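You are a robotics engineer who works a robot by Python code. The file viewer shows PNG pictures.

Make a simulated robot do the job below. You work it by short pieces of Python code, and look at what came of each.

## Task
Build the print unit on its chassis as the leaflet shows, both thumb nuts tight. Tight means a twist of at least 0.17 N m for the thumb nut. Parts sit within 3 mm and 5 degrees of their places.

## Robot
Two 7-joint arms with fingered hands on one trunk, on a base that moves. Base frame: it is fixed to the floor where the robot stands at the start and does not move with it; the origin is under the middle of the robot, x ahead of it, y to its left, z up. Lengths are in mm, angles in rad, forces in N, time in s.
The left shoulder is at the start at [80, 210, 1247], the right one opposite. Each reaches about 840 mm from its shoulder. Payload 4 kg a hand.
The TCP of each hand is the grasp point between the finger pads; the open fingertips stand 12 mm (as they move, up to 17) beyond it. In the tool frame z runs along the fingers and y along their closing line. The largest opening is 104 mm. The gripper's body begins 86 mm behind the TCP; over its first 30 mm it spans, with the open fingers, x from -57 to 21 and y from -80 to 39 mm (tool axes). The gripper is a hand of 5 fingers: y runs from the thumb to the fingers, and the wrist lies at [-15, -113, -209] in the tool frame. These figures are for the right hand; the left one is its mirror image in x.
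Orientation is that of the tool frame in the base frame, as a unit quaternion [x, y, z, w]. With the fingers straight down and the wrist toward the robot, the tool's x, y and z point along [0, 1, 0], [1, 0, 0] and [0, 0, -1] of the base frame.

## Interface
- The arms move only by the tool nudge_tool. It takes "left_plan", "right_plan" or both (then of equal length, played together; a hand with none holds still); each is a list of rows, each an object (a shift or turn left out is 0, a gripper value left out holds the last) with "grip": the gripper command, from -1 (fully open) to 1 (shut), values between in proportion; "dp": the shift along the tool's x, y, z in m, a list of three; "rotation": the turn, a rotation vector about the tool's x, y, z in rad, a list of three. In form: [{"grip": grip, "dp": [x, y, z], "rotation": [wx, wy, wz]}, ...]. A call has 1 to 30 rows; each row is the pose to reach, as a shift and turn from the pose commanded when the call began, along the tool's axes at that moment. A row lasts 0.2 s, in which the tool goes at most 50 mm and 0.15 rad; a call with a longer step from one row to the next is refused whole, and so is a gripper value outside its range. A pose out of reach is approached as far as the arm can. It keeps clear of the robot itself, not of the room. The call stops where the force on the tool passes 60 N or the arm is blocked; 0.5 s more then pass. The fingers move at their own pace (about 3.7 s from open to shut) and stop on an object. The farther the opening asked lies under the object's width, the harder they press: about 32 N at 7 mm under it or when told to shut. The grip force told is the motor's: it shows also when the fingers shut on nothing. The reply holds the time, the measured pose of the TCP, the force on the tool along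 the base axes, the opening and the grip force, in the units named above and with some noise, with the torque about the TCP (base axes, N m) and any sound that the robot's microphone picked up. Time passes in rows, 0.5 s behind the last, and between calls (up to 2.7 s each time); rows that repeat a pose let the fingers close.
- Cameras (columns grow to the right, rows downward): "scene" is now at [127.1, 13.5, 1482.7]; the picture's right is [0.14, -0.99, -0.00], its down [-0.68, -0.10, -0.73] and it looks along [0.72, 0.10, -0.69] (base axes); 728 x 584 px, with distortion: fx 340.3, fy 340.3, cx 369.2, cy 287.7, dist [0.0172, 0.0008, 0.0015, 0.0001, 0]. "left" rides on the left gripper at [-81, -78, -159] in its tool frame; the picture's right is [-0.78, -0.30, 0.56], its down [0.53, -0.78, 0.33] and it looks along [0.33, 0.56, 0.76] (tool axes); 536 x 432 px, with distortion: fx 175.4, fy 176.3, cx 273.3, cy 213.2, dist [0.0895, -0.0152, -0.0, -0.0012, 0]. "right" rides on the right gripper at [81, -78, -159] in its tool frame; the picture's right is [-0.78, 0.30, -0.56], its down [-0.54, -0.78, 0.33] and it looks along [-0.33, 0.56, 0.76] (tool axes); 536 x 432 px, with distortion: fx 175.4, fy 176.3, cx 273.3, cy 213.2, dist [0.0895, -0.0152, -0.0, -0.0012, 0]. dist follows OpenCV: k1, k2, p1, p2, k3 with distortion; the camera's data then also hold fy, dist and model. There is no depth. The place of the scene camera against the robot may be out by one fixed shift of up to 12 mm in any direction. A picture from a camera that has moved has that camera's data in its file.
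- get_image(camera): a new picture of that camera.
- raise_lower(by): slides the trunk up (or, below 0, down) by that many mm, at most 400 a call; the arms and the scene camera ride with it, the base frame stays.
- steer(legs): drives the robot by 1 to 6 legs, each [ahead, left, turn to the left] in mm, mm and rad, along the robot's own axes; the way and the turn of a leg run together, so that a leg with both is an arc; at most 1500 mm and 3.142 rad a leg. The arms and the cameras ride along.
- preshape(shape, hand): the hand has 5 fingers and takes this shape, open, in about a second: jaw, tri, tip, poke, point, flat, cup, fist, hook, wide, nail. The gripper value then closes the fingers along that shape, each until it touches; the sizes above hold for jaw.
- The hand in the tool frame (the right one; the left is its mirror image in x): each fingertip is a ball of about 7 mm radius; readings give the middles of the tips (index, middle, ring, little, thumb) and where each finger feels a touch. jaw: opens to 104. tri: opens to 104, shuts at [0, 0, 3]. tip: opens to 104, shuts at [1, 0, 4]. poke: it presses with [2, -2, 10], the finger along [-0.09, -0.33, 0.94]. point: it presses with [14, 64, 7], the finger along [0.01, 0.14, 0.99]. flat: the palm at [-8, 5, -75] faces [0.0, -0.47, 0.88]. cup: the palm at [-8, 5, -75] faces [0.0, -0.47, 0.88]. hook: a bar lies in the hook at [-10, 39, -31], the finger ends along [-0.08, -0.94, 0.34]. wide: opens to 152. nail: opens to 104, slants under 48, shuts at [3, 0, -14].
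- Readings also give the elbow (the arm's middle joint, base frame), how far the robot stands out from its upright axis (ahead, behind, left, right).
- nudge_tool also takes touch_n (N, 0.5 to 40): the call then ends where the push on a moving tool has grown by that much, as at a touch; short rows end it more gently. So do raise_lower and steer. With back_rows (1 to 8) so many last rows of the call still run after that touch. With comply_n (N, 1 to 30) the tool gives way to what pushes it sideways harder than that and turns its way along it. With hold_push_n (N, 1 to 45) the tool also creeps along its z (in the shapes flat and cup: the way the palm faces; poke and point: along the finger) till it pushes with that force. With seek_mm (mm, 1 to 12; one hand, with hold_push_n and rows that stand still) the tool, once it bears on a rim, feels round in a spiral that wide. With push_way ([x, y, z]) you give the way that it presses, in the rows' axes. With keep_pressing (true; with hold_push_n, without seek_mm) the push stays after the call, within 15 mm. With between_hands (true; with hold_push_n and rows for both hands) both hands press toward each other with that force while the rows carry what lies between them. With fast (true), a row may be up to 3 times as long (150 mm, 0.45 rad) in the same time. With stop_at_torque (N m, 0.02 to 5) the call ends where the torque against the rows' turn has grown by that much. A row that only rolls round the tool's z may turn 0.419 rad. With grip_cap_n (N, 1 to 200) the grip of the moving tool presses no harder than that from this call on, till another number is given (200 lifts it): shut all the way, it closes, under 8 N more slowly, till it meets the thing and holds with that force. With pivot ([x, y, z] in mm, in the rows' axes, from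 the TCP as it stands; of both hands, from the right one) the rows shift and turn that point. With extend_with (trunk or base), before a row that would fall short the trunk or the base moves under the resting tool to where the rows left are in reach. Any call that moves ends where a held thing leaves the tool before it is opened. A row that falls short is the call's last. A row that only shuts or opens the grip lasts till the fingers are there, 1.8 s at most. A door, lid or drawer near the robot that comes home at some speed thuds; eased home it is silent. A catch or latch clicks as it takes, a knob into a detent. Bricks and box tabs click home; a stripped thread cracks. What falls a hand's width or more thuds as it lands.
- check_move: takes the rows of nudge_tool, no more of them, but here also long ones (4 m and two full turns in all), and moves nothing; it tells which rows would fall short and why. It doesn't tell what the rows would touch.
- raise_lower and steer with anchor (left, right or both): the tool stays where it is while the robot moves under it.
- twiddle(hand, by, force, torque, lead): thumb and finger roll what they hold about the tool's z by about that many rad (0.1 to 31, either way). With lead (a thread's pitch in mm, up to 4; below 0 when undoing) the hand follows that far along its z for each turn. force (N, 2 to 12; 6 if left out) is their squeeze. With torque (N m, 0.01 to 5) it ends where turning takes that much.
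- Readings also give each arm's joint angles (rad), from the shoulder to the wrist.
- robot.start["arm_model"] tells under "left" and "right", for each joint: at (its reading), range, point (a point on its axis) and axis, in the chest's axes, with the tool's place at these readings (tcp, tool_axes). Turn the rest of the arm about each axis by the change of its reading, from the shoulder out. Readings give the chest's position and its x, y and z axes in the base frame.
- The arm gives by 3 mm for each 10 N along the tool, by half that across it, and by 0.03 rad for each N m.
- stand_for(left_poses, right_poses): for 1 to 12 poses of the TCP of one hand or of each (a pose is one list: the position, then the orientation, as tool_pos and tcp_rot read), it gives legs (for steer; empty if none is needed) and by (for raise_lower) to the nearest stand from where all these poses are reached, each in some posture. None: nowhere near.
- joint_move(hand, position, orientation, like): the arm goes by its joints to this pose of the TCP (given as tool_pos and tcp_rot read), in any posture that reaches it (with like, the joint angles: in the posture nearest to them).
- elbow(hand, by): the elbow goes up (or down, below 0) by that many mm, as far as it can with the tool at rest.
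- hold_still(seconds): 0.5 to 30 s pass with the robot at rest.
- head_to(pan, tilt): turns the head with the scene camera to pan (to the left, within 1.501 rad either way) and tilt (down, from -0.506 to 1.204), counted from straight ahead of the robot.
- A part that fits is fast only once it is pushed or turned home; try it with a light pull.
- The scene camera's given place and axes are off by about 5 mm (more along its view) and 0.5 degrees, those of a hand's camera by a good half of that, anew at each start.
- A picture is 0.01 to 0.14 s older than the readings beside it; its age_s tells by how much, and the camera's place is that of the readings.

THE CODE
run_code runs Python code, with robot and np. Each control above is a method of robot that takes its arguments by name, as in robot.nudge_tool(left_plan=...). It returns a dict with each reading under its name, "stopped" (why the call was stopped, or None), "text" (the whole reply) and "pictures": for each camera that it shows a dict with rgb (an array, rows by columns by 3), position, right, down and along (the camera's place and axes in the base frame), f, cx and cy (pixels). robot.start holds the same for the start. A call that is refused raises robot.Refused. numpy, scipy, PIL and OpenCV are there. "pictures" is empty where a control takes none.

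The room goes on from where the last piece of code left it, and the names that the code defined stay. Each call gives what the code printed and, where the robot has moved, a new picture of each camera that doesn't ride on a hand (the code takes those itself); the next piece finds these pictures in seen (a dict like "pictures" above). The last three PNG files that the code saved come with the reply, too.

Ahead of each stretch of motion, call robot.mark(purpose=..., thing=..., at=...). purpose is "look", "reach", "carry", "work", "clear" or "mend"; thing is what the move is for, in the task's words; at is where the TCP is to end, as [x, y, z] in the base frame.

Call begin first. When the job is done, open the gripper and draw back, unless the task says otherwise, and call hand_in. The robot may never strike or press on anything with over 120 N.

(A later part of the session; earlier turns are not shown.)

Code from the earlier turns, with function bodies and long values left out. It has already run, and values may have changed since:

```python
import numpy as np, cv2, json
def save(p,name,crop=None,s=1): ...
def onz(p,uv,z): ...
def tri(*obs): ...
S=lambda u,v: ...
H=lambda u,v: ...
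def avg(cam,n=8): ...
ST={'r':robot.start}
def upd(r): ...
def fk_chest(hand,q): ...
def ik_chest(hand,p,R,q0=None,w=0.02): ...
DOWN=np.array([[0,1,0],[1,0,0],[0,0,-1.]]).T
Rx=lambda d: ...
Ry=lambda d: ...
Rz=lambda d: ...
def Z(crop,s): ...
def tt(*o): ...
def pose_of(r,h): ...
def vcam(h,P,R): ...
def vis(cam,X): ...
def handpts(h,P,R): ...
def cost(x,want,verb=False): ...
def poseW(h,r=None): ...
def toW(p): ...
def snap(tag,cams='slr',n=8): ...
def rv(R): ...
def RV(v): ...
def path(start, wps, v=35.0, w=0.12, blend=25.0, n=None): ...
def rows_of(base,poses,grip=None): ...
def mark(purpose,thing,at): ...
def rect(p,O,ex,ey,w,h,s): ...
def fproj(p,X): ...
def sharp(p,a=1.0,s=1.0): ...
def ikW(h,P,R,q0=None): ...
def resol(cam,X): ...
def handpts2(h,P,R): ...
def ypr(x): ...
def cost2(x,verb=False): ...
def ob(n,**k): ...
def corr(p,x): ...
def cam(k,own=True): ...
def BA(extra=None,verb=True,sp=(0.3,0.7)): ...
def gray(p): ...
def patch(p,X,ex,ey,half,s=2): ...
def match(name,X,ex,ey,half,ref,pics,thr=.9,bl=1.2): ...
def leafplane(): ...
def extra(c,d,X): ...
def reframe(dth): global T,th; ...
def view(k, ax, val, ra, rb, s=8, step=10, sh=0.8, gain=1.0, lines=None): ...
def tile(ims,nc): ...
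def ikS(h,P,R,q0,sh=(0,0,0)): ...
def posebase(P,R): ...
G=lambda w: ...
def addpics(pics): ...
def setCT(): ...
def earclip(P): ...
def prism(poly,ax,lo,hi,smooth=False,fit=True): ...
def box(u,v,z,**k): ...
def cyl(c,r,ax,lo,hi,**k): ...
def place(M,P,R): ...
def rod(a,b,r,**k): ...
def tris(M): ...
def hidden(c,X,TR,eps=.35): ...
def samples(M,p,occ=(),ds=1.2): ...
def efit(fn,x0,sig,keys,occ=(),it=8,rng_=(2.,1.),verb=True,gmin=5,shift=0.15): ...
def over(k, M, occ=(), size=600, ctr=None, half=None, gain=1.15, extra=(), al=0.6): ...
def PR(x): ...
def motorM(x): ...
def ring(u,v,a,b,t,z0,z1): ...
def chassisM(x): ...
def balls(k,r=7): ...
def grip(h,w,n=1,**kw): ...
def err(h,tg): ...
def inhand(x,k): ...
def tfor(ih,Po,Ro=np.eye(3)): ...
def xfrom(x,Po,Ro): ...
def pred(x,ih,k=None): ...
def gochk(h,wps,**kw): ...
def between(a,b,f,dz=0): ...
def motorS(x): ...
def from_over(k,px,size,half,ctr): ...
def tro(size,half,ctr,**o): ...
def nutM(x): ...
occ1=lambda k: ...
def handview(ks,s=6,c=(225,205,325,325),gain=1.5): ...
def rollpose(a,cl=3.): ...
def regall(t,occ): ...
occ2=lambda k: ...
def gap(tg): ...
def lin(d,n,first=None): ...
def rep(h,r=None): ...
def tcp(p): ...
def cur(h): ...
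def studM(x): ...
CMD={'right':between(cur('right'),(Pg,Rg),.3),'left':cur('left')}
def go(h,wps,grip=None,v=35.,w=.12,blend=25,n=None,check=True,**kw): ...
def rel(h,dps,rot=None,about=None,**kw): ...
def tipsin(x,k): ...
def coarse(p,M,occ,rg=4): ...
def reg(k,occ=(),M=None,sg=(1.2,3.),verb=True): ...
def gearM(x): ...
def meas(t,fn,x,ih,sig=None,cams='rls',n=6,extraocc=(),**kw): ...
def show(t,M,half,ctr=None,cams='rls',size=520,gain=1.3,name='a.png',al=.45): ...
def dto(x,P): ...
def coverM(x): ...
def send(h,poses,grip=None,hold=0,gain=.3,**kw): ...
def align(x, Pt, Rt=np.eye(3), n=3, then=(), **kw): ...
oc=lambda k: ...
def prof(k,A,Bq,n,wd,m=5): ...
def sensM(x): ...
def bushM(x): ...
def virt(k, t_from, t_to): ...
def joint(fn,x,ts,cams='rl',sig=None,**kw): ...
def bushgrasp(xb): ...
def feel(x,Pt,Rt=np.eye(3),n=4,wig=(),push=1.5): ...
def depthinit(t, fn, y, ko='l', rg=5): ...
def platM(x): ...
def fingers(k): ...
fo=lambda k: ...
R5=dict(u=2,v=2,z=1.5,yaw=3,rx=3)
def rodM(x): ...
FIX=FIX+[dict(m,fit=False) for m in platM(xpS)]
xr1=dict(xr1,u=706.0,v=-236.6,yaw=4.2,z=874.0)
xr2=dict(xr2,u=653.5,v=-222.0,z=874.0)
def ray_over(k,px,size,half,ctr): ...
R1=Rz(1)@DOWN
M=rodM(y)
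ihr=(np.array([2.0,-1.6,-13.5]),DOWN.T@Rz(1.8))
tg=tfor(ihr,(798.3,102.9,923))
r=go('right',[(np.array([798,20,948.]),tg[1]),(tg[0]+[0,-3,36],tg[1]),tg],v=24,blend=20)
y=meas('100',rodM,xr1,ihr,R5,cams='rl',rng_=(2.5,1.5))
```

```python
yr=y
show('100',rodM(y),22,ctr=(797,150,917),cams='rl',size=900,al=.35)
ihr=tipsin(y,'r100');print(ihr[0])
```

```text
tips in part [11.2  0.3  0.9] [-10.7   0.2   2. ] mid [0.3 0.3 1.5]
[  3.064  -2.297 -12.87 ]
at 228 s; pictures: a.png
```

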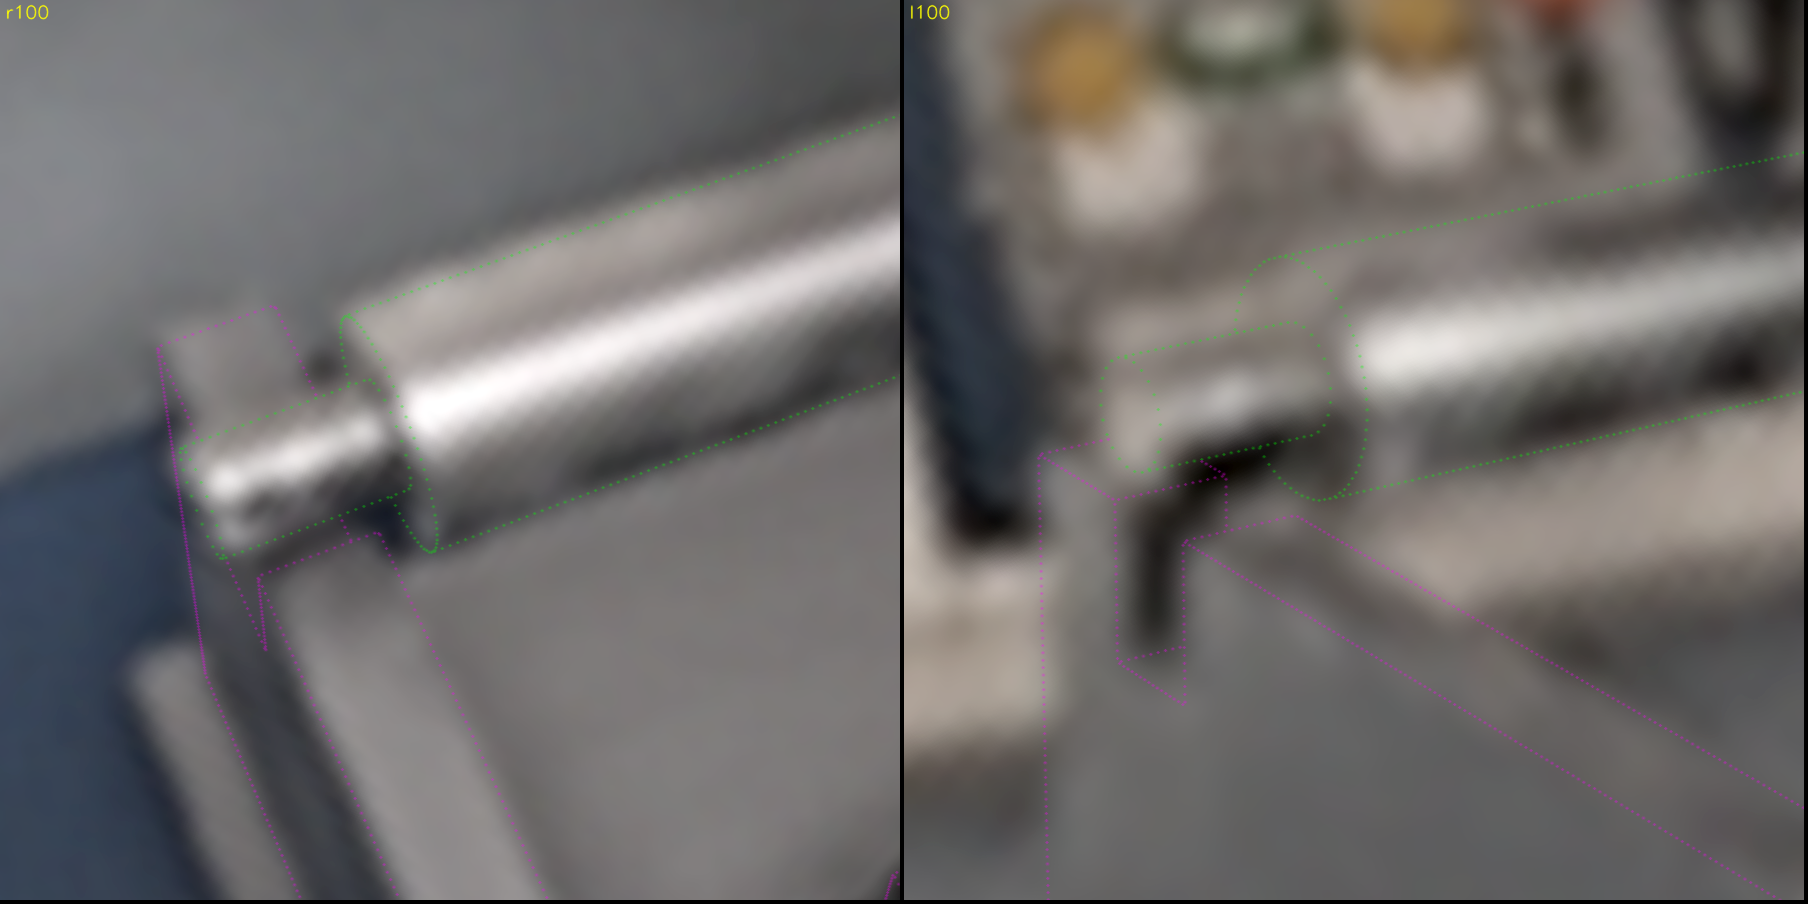

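```python
r=align(yr,(798.2,102.9,920.3),n=2,then=[(0,0,-1.2),(0,0,-2.5),(0,0,-3.8),(0,0,-5)],touch_n=2)
y=meas('101',rodM,xr1,ihr,R5,cams='rl',rng_=(2.5,1.5))
save(tile([over(k,rodM(y),occ=fo,extra=FIX,size=800,half=h,ctr=c,gain=1.3,al=.35) for h,c in((65,None),(22,(797,150,915))) for k in('r101','l101')],2),'a.png')
```

```text
right t 229.8 P [801.1 100.8 904.3] F [-0.8 -0.6 -0.3]  M [-0.01 -0.04  0.03] w 6.7 gf 6.5 Fl 0.1
   | right_touch: [[2.6, 4.3, -12.6], -, -, -, [3.6, -7.2, -13.6]]
   at [801.42 100.75 903.95] err [0.94 0.02 0.31] [-0.1  0.   0.2]
reg r101 [-0.01 -0.17 -0.53]; reg l101 [-0.31  0.09 -1.15]; pred u=799.59 v=103.62 z=915.96 yaw=0.12 rx=-0.26 ry=0.19
u=799.11(0.28) v=103.87(0.22) z=916.69(0.36) yaw=1.09(0.27) rx=2.19(0.39)
at 230 s; pictures: scene, a.png
```

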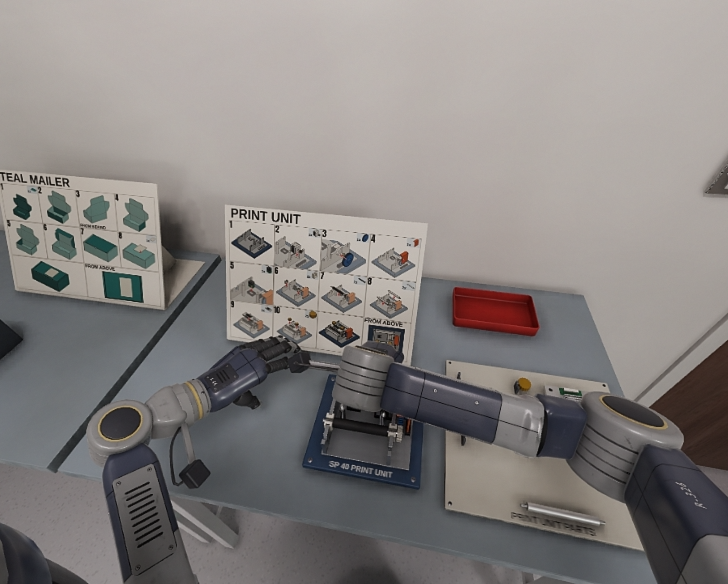

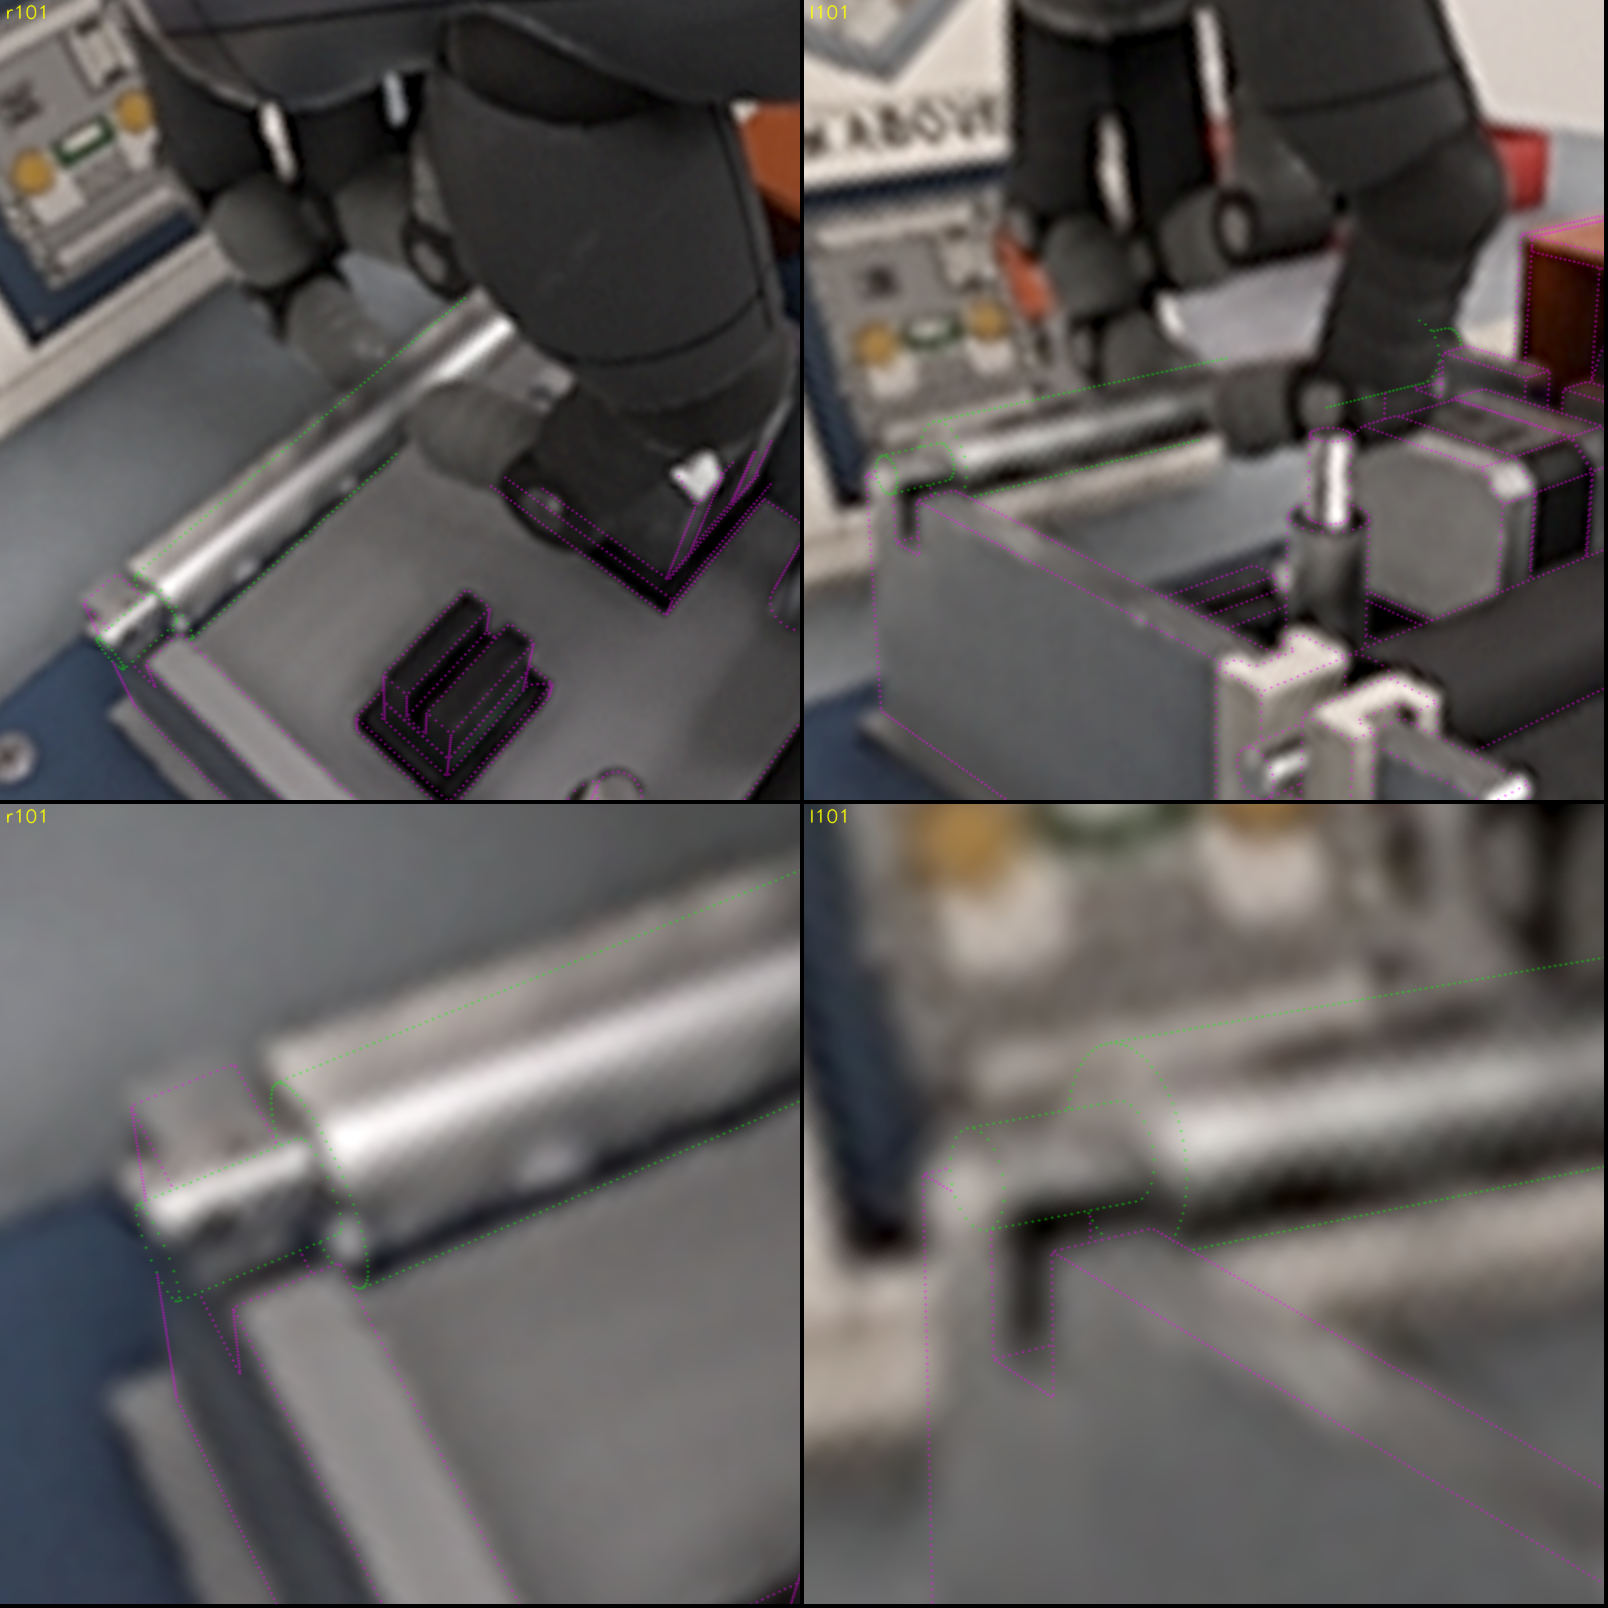

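```python
r=rel('right',[(-.9,-.2,-.5),(-1.2,-.3,-1.5),(-1.2,-.3,-3),(-1.2,-.3,-4.5),(-1.2,-.3,-5.7),(-1.2,-.3,-6.6),(-1.2,-.3,-7.3)],touch_n=2)
y=meas('102',rodM,xr1,ihr,R5,cams='rl',rng_=(1.5,1.0))
save(tile([over(k,rodM(y),occ=fo,extra=FIX,size=800,half=h,ctr=c,gain=1.3,al=.35) for h,c in((65,None),(22,(797,150,912))) for k in('r102','l102')],2),'a.png')
```

```text
right t 232.8 P [799.4 100.5 897.6] F [ 0.9 -0.4 -0.2]  M [-0.    0.02  0.01] w 7.2 gf 5.8 Fl 0.4
   | right_touch: [[3.6, 3.6, -13.7], -, -, -, [2.5, -7.0, -14.0]]
   | stopped in row 7 (right hand): the force on the tool changed by as much as was asked; the commanded pose now lies on the row's line, as far along as the tool got
   at [799.7   99.72 897.09] err [ 0.13 -0.72  0.66] [-0.1  0.   0.1]
reg r102 [ 0.06  1.21 -0.56]; reg l102 [-0.35  0.27 -0.98]; pred u=797.97 v=103.23 z=908.97 yaw=0.13 rx=-0.26 ry=0.19
u=798.92(0.37) v=103.16(0.25) z=908.71(0.49) yaw=1.08(0.43) rx=1.76(0.65)
at 233 s; pictures: scene, a.png
```

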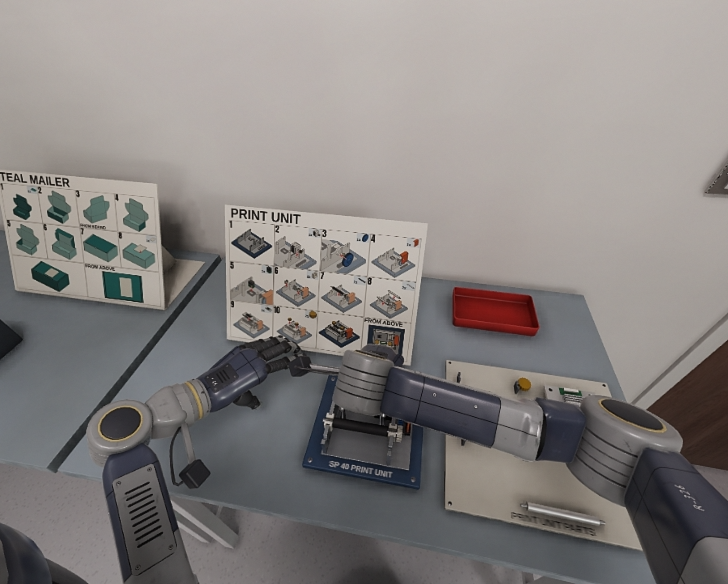

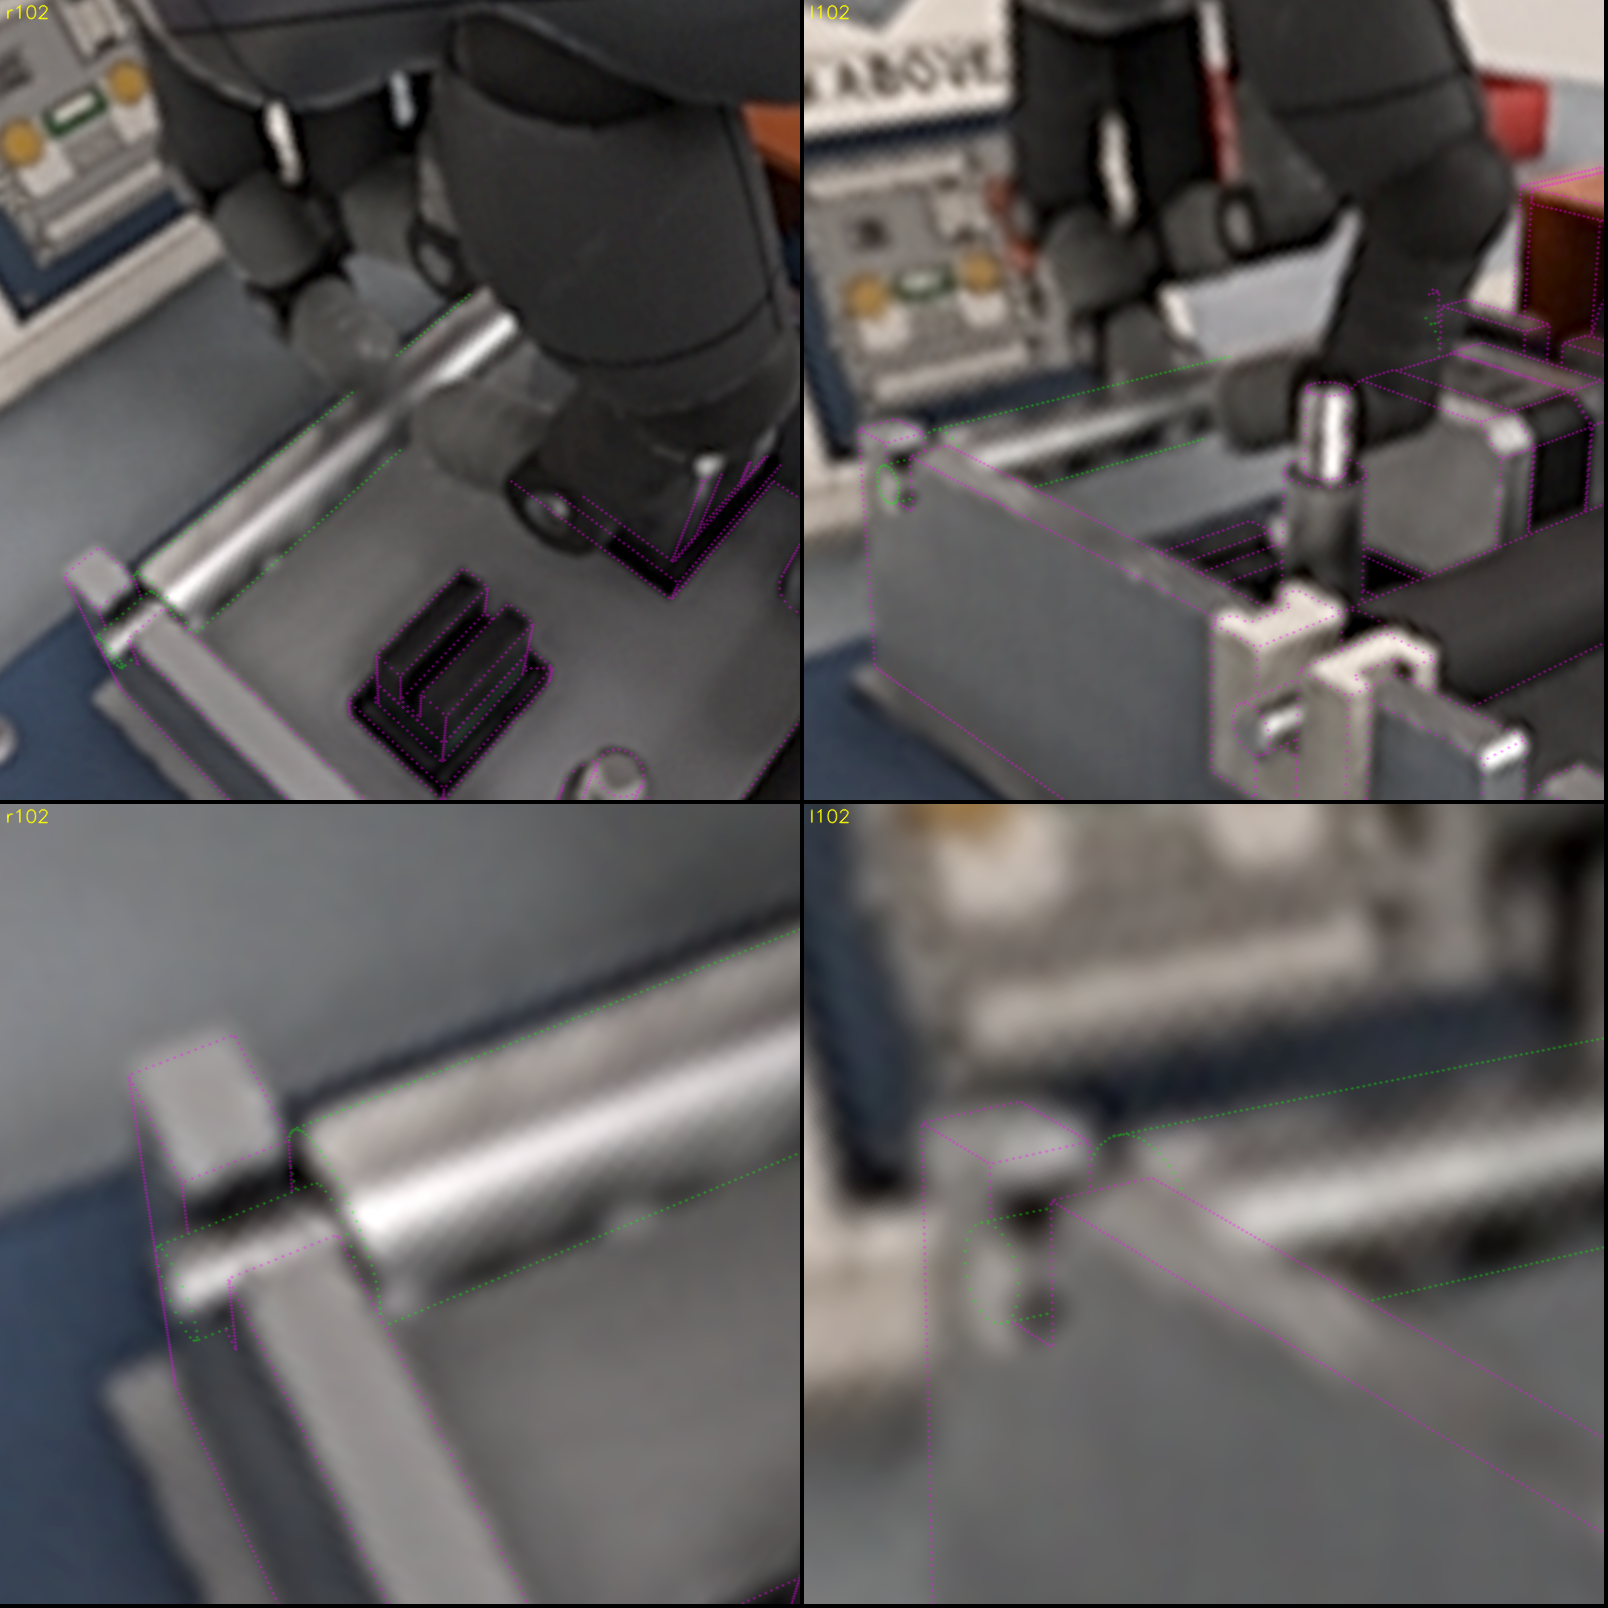

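```python
P,R=CMD['right']
mark('clear','guide roller',P+[0,-8,48])
r=grip('right',22,1)
r=go('right',[(P+[0,0,22],R),(P+[0,-8,48],R)],v=25)
snap('103','rl',6);regall('103',lambda k:fingers(k))
xg1=dict(xr1,u=798.3,v=102.9,z=909.3,yaw=0,rx=0)
y=efit(rodM,xg1,R5,['r103','l103'],occ=oc,rng_=(1.5,1))
show('103',rodM(xg1),70,cams='rl',size=900,al=.35)
```

```text
right t 234.3 P [799.4 100.6 897.5] F [0.3 0.  0.5] mean [-0.   0.   0.3] M [-0.02 -0.01  0.03] w 22.0 gf 0.0 Fl 0.4
   tips [2.2, 18.6, -14.2] [3.1, -19.4, -14.4]
right t 235.6 P [799.6  91.4 945.7] F [-0.4  0.1  0.3]  M [-0.01  0.   -0.01] w 22.0 gf 0.0 Fl 0.9
   at [800.07  91.5  945.83] err [ 0.37 -0.21  0.74] [ 0.  -0.1 -0.2]
reg r103 [ 0.35 -0.77 -0.94]; reg l103 [-0.32  0.22 -0.97]; u=799.03(0.29) v=103.10(0.22) z=909.18(0.37) yaw=0.92(0.32) rx=1.50(0.41)
at 236 s; pictures: scene, a.png
```

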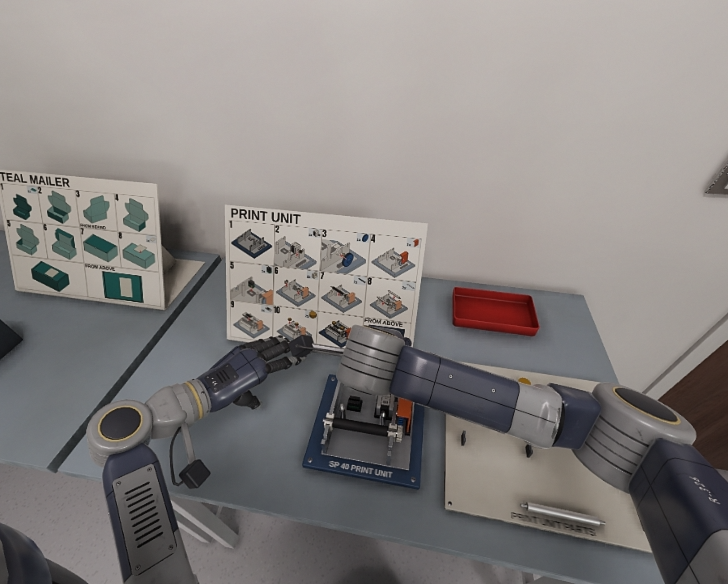

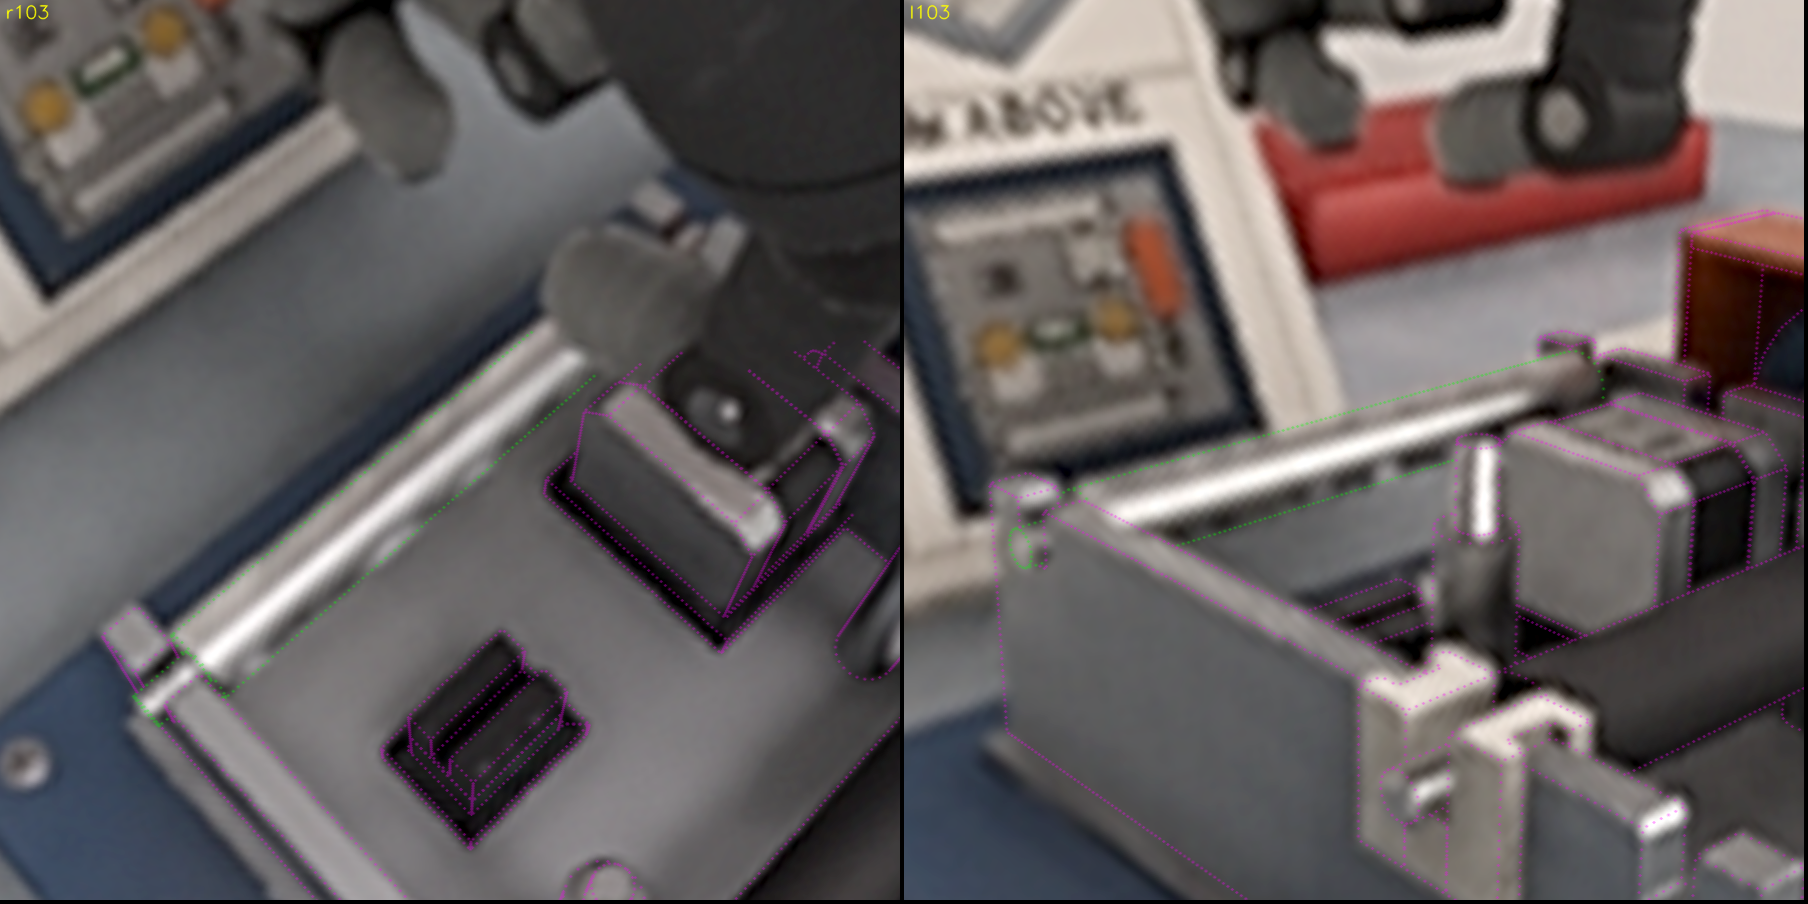

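```python
FIX=FIX+[dict(m,fit=False) for m in rodM(xg1)]
xr2=dict(xr2,u=653.5,v=-221.7)
R2=Rz(-0.7-1.0)@DOWN;t2=np.array([655.6,-224.0,868.])
mark('reach','guide roller',t2-[0,0,7.5])
r=go('right',[(np.array([785,-5,946.]),R2),(np.array([672,-195,915.]),R2),(t2+[0,0,28],R2),(t2+[0,0,8],R2)],v=36,blend=22)
snap('104','rs',6)
M=rodM(xr2)
save(tile([over(k,M,occ=fo,size=800,half=70,gain=1.3,al=.45) for k in ['r104','s104']],2),'a.png')
tipsin(xr2,'r104');
```

```text
right t 239.1 P [ 654.7 -222.5  871.8] F [0.1 0.8 0. ]  M [-0.02 -0.01  0.01] w 22.0 gf 0.0 Fl 0.5
   at [ 654.37 -222.68  873.  ] err [-1.23  1.32 -3.  ] [ 0.2  0.2 -0.3]
tips in part [19.3  0.6 14.3] [-18.6   1.3  16.1] mid [ 0.3  1.  15.2]
at 239 s; pictures: scene, a.png
```

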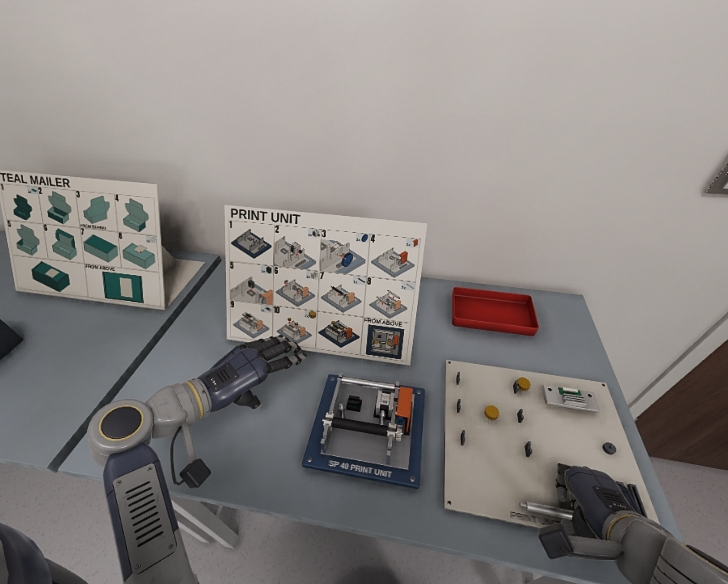

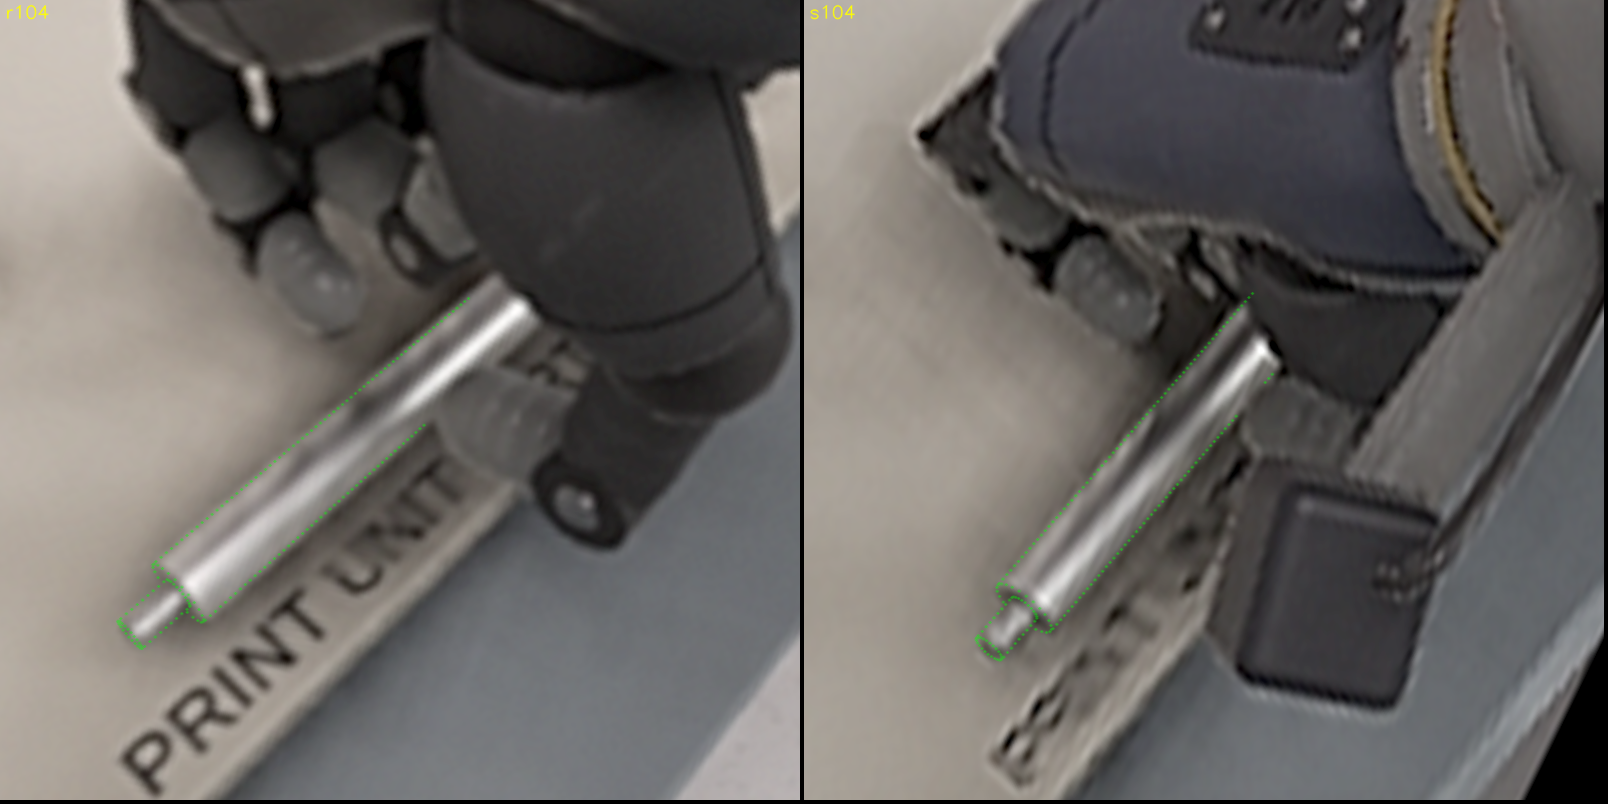

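```python
print(CMD['right'][0])
r=rel('right',[(.6,-.3,-3),(.8,-.4,-6),(.8,-.4,-8)],hold=4,hold_push_n=3);print(r['right_fingertips'])
snap('105','r',6)
save(tile([over(k,M,occ=fo,size=800,half=60,gain=1.3,al=.45) for k in ['r105']],1),'a.png')
tipsin(xr2,'r105');save(handview(['r96','r105'],s=6,c=(190,195,320,325)),'b.png')
```

```text
[ 655.231 -223.604  875.1  ]
right t 240.7 P [ 654.7 -223.2  859.7] F [-0.5  0.1  4.1] mean [ 0.1 -0.5  1.9] M [ 0.03 -0.02 -0.05] w 22.5 gf 0.0 Fl 0.5
   | right_touch: [[5.4, 14.9, -7.2], -, -, -, [2.3, -19.2, -6.4]]
   at [ 654.8  -223.51  860.63] err [-1.24  0.49 -6.47] [ 0.2 -0.1 -0.2]
[[3.3, 18.6, -13.4], [-9.1, -3.6, -48.2], [-25.6, -6.8, -54.4], [-37.1, -8.5, -61.9], [2.1, -19.3, -15.8]]
tips in part [20.1  0.8  1. ] [-17.8   0.4   3.4] mid [1.1 0.6 2.2]
at 241 s; pictures: scene, a.png, b.png
```

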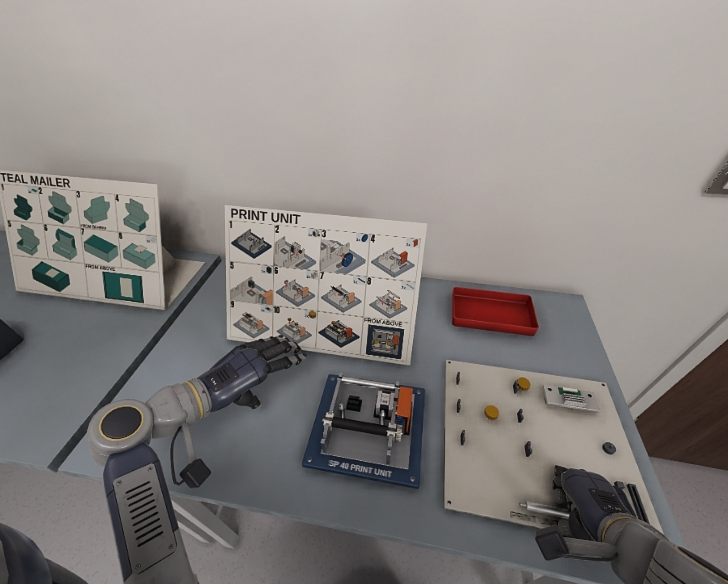

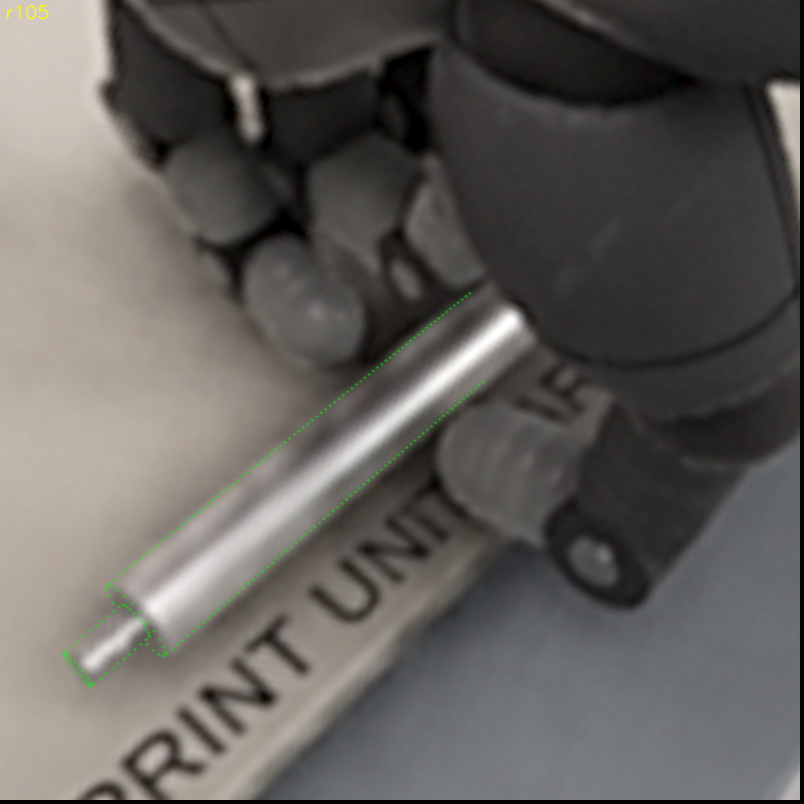

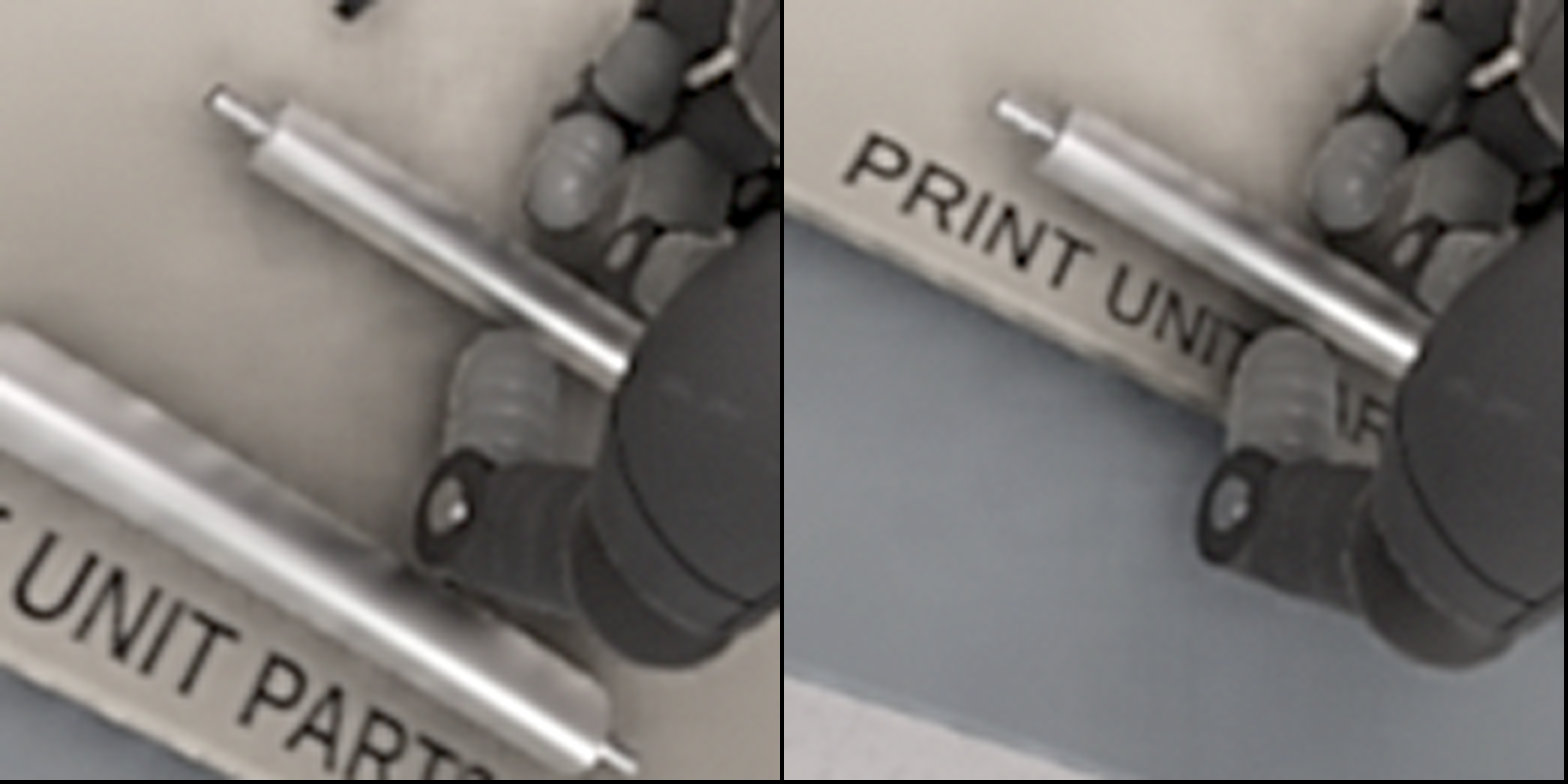

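```python
r=rel('right',[(0,0,0)],grip=1.0,hold=8,hold_push_n=3,grip_cap_n=6);print(r['right_fingertips'])
if 5<r['right_width']<10 and r['right_grip_force']>4:
    tg=tfor(ihr,(685.3,102.9,909.3),Ry(-35));print(tg)
    mark('carry','guide roller',tg[0])
    r=rel('right',[(0,0,2),(0,0,6),(0,0,12),(0,0,18)]);print(r['right_fingertips'])
snap('106','rs',6)
save(handview(['r98','r106'],s=6,c=(190,195,320,325)),'b.png')
```

```text
right t 243.5 P [ 654.7 -222.8  859.7] F [ 0.4 -0.7  2.7] mean [ 0.4 -0.3  2.6] M [0.02 0.02 0.  ] w 7.7 gf 5.8 Fl 1.0
   | right_touch: [[4.7, 6.9, -11.8], -, -, -, [3.1, -7.7, -13.6]]
   at [ 654.84 -223.08  860.62] err [ 0.05  0.43 -0.01] [0.  0.1 0. ]
[[3.8, 9.7, -14.6], [-7.8, -3.1, -58.3], [-24.2, -5.9, -66.9], [-37.1, -6.4, -70.3], [1.9, -13.2, -14.5]]
(array([694.474,  99.798, 899.998]), array([[ 0.029,  0.819,  0.574],
       [ 0.999, -0.038,  0.004],
       [ 0.025,  0.573, -0.819]]))
right t 244.8 P [ 654.7 -222.7  876.3] F [ 0.3 -0.1 -1. ]  M [ 0.01 -0.    0.01] w 7.4 gf 6.1 Fl 0.3
   | right_touch: [[2.8, 4.8, -12.3], -, -, -, [2.8, -7.5, -13.3]]
   at [ 654.95 -222.84  876.36] err [ 0.11  0.24 -2.26] [0.  0.1 0. ]
[[3.8, 9.7, -14.6], [-7.8, -3.1, -58.3], [-24.2, -5.9, -66.9], [-37.1, -6.4, -70.3], [1.9, -13.2, -14.5]]
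at 245 s; pictures: scene, b.png
```

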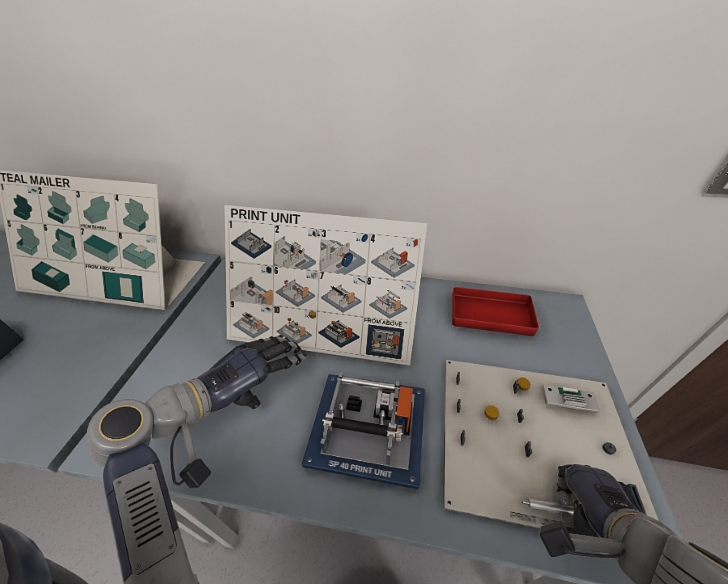

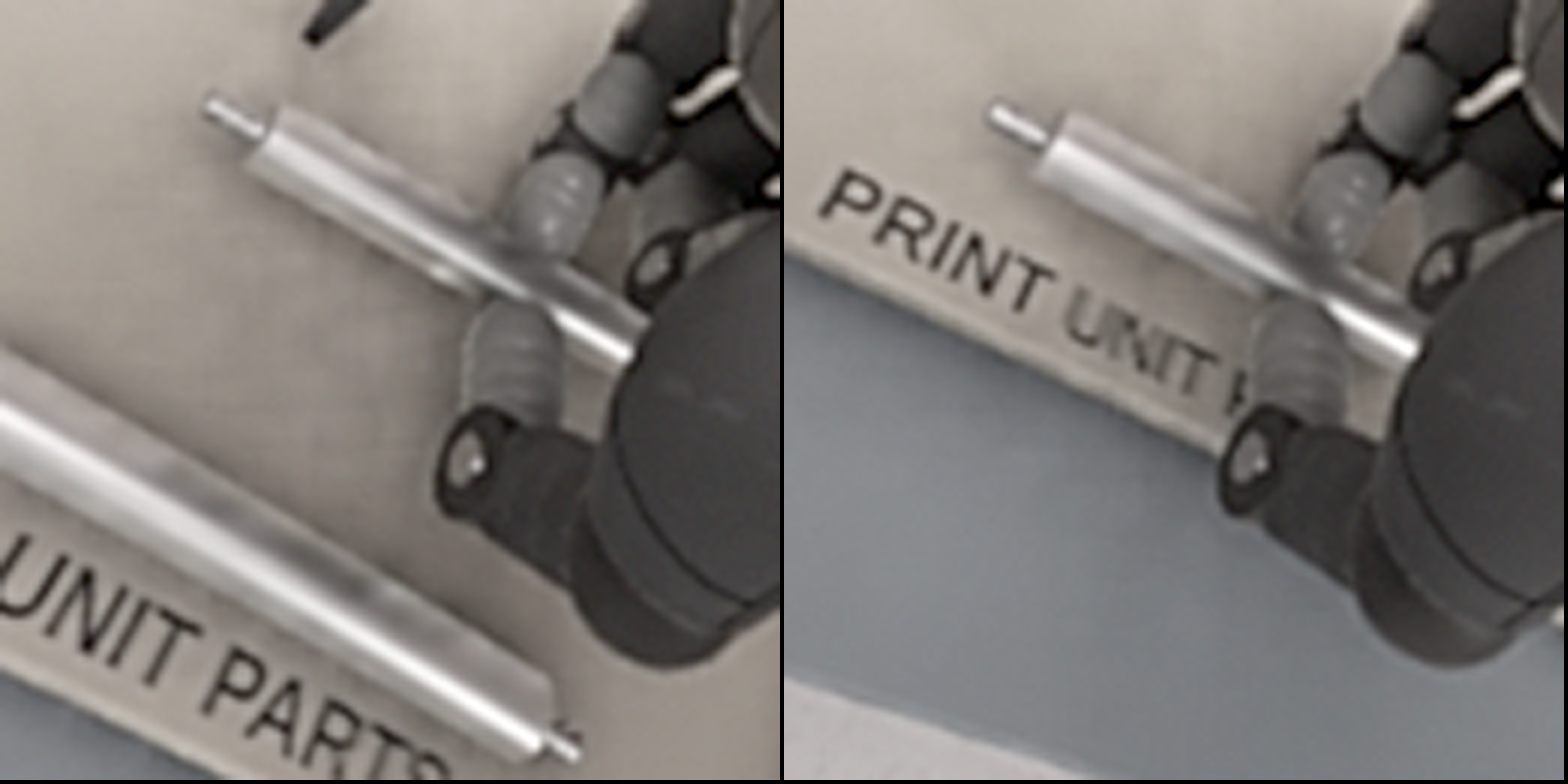

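```python
ih1=ihr
ihr=(np.array([3.0,-2.0,-12.3]),ih1[1]@Rz(0.7))
for th in (25,30,33,38):
    tg=tfor(ihr,(685.3,102.9,909.3),Ry(-th));print(th,tg[0],gap(tg),gap((tg[0]+[0,0,30],tg[1])))
    P,R=CMD['right']
    wp=[(P+[3,10,25],R),tfor(ihr,(680,-40,945),Ry(-th*.6)),tfor(ihr,(685.3,100,945),Ry(-th)),tg]
    go('right',wp,v=24,blend=20,check='only')
print(ST['r']['right_joints'] if 'right_joints' in ST['r'] else [k for k in ST['r']])
```

```text
25 [692.178  99.849 898.923] [42, 127, 120, 127, 141, 175] [46, 133, 121, 124, 134, 171]
18 every row is in reach
30 [693.056  99.849 899.562] [45, 130, 121, 129, 142, 176] [46, 134, 120, 126, 134, 172]
18 every row is in reach
33 [693.555  99.849 899.982] [48, 133, 123, 130, 143, 178] [47, 135, 121, 127, 134, 174]
18 every row is in reach
38 [694.336  99.849 900.736] [54, 137, 125, 133, 144, 180] [49, 137, 122, 130, 135, 175]
18 every row is in reach
['stopped', 'text', 'clock', 'left_tool_pos', 'left_tcp_rot', 'left_wrist_force', 'left_moment', 'left_width', 'left_grip_force', 'left_shape', 'left_fingertips', 'left_joint angles', 'left_elbow', 'right_tool_pos', 'right_tcp_rot', 'right_wrist_force', 'right_moment', 'right_width', 'right_grip_force', 'right_shape', 'right_fingertips', 'right_touch', 'right_joint angles', 'right_elbow', "right joints allow a turn about the tool's z of", 'trunk travel left (down, up)', 'robot x, y, heading', 'stands out', 'chest position', 'chest axes', 'head pan, tilt', 'pictures']
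at 245 s; pictures: scene
```

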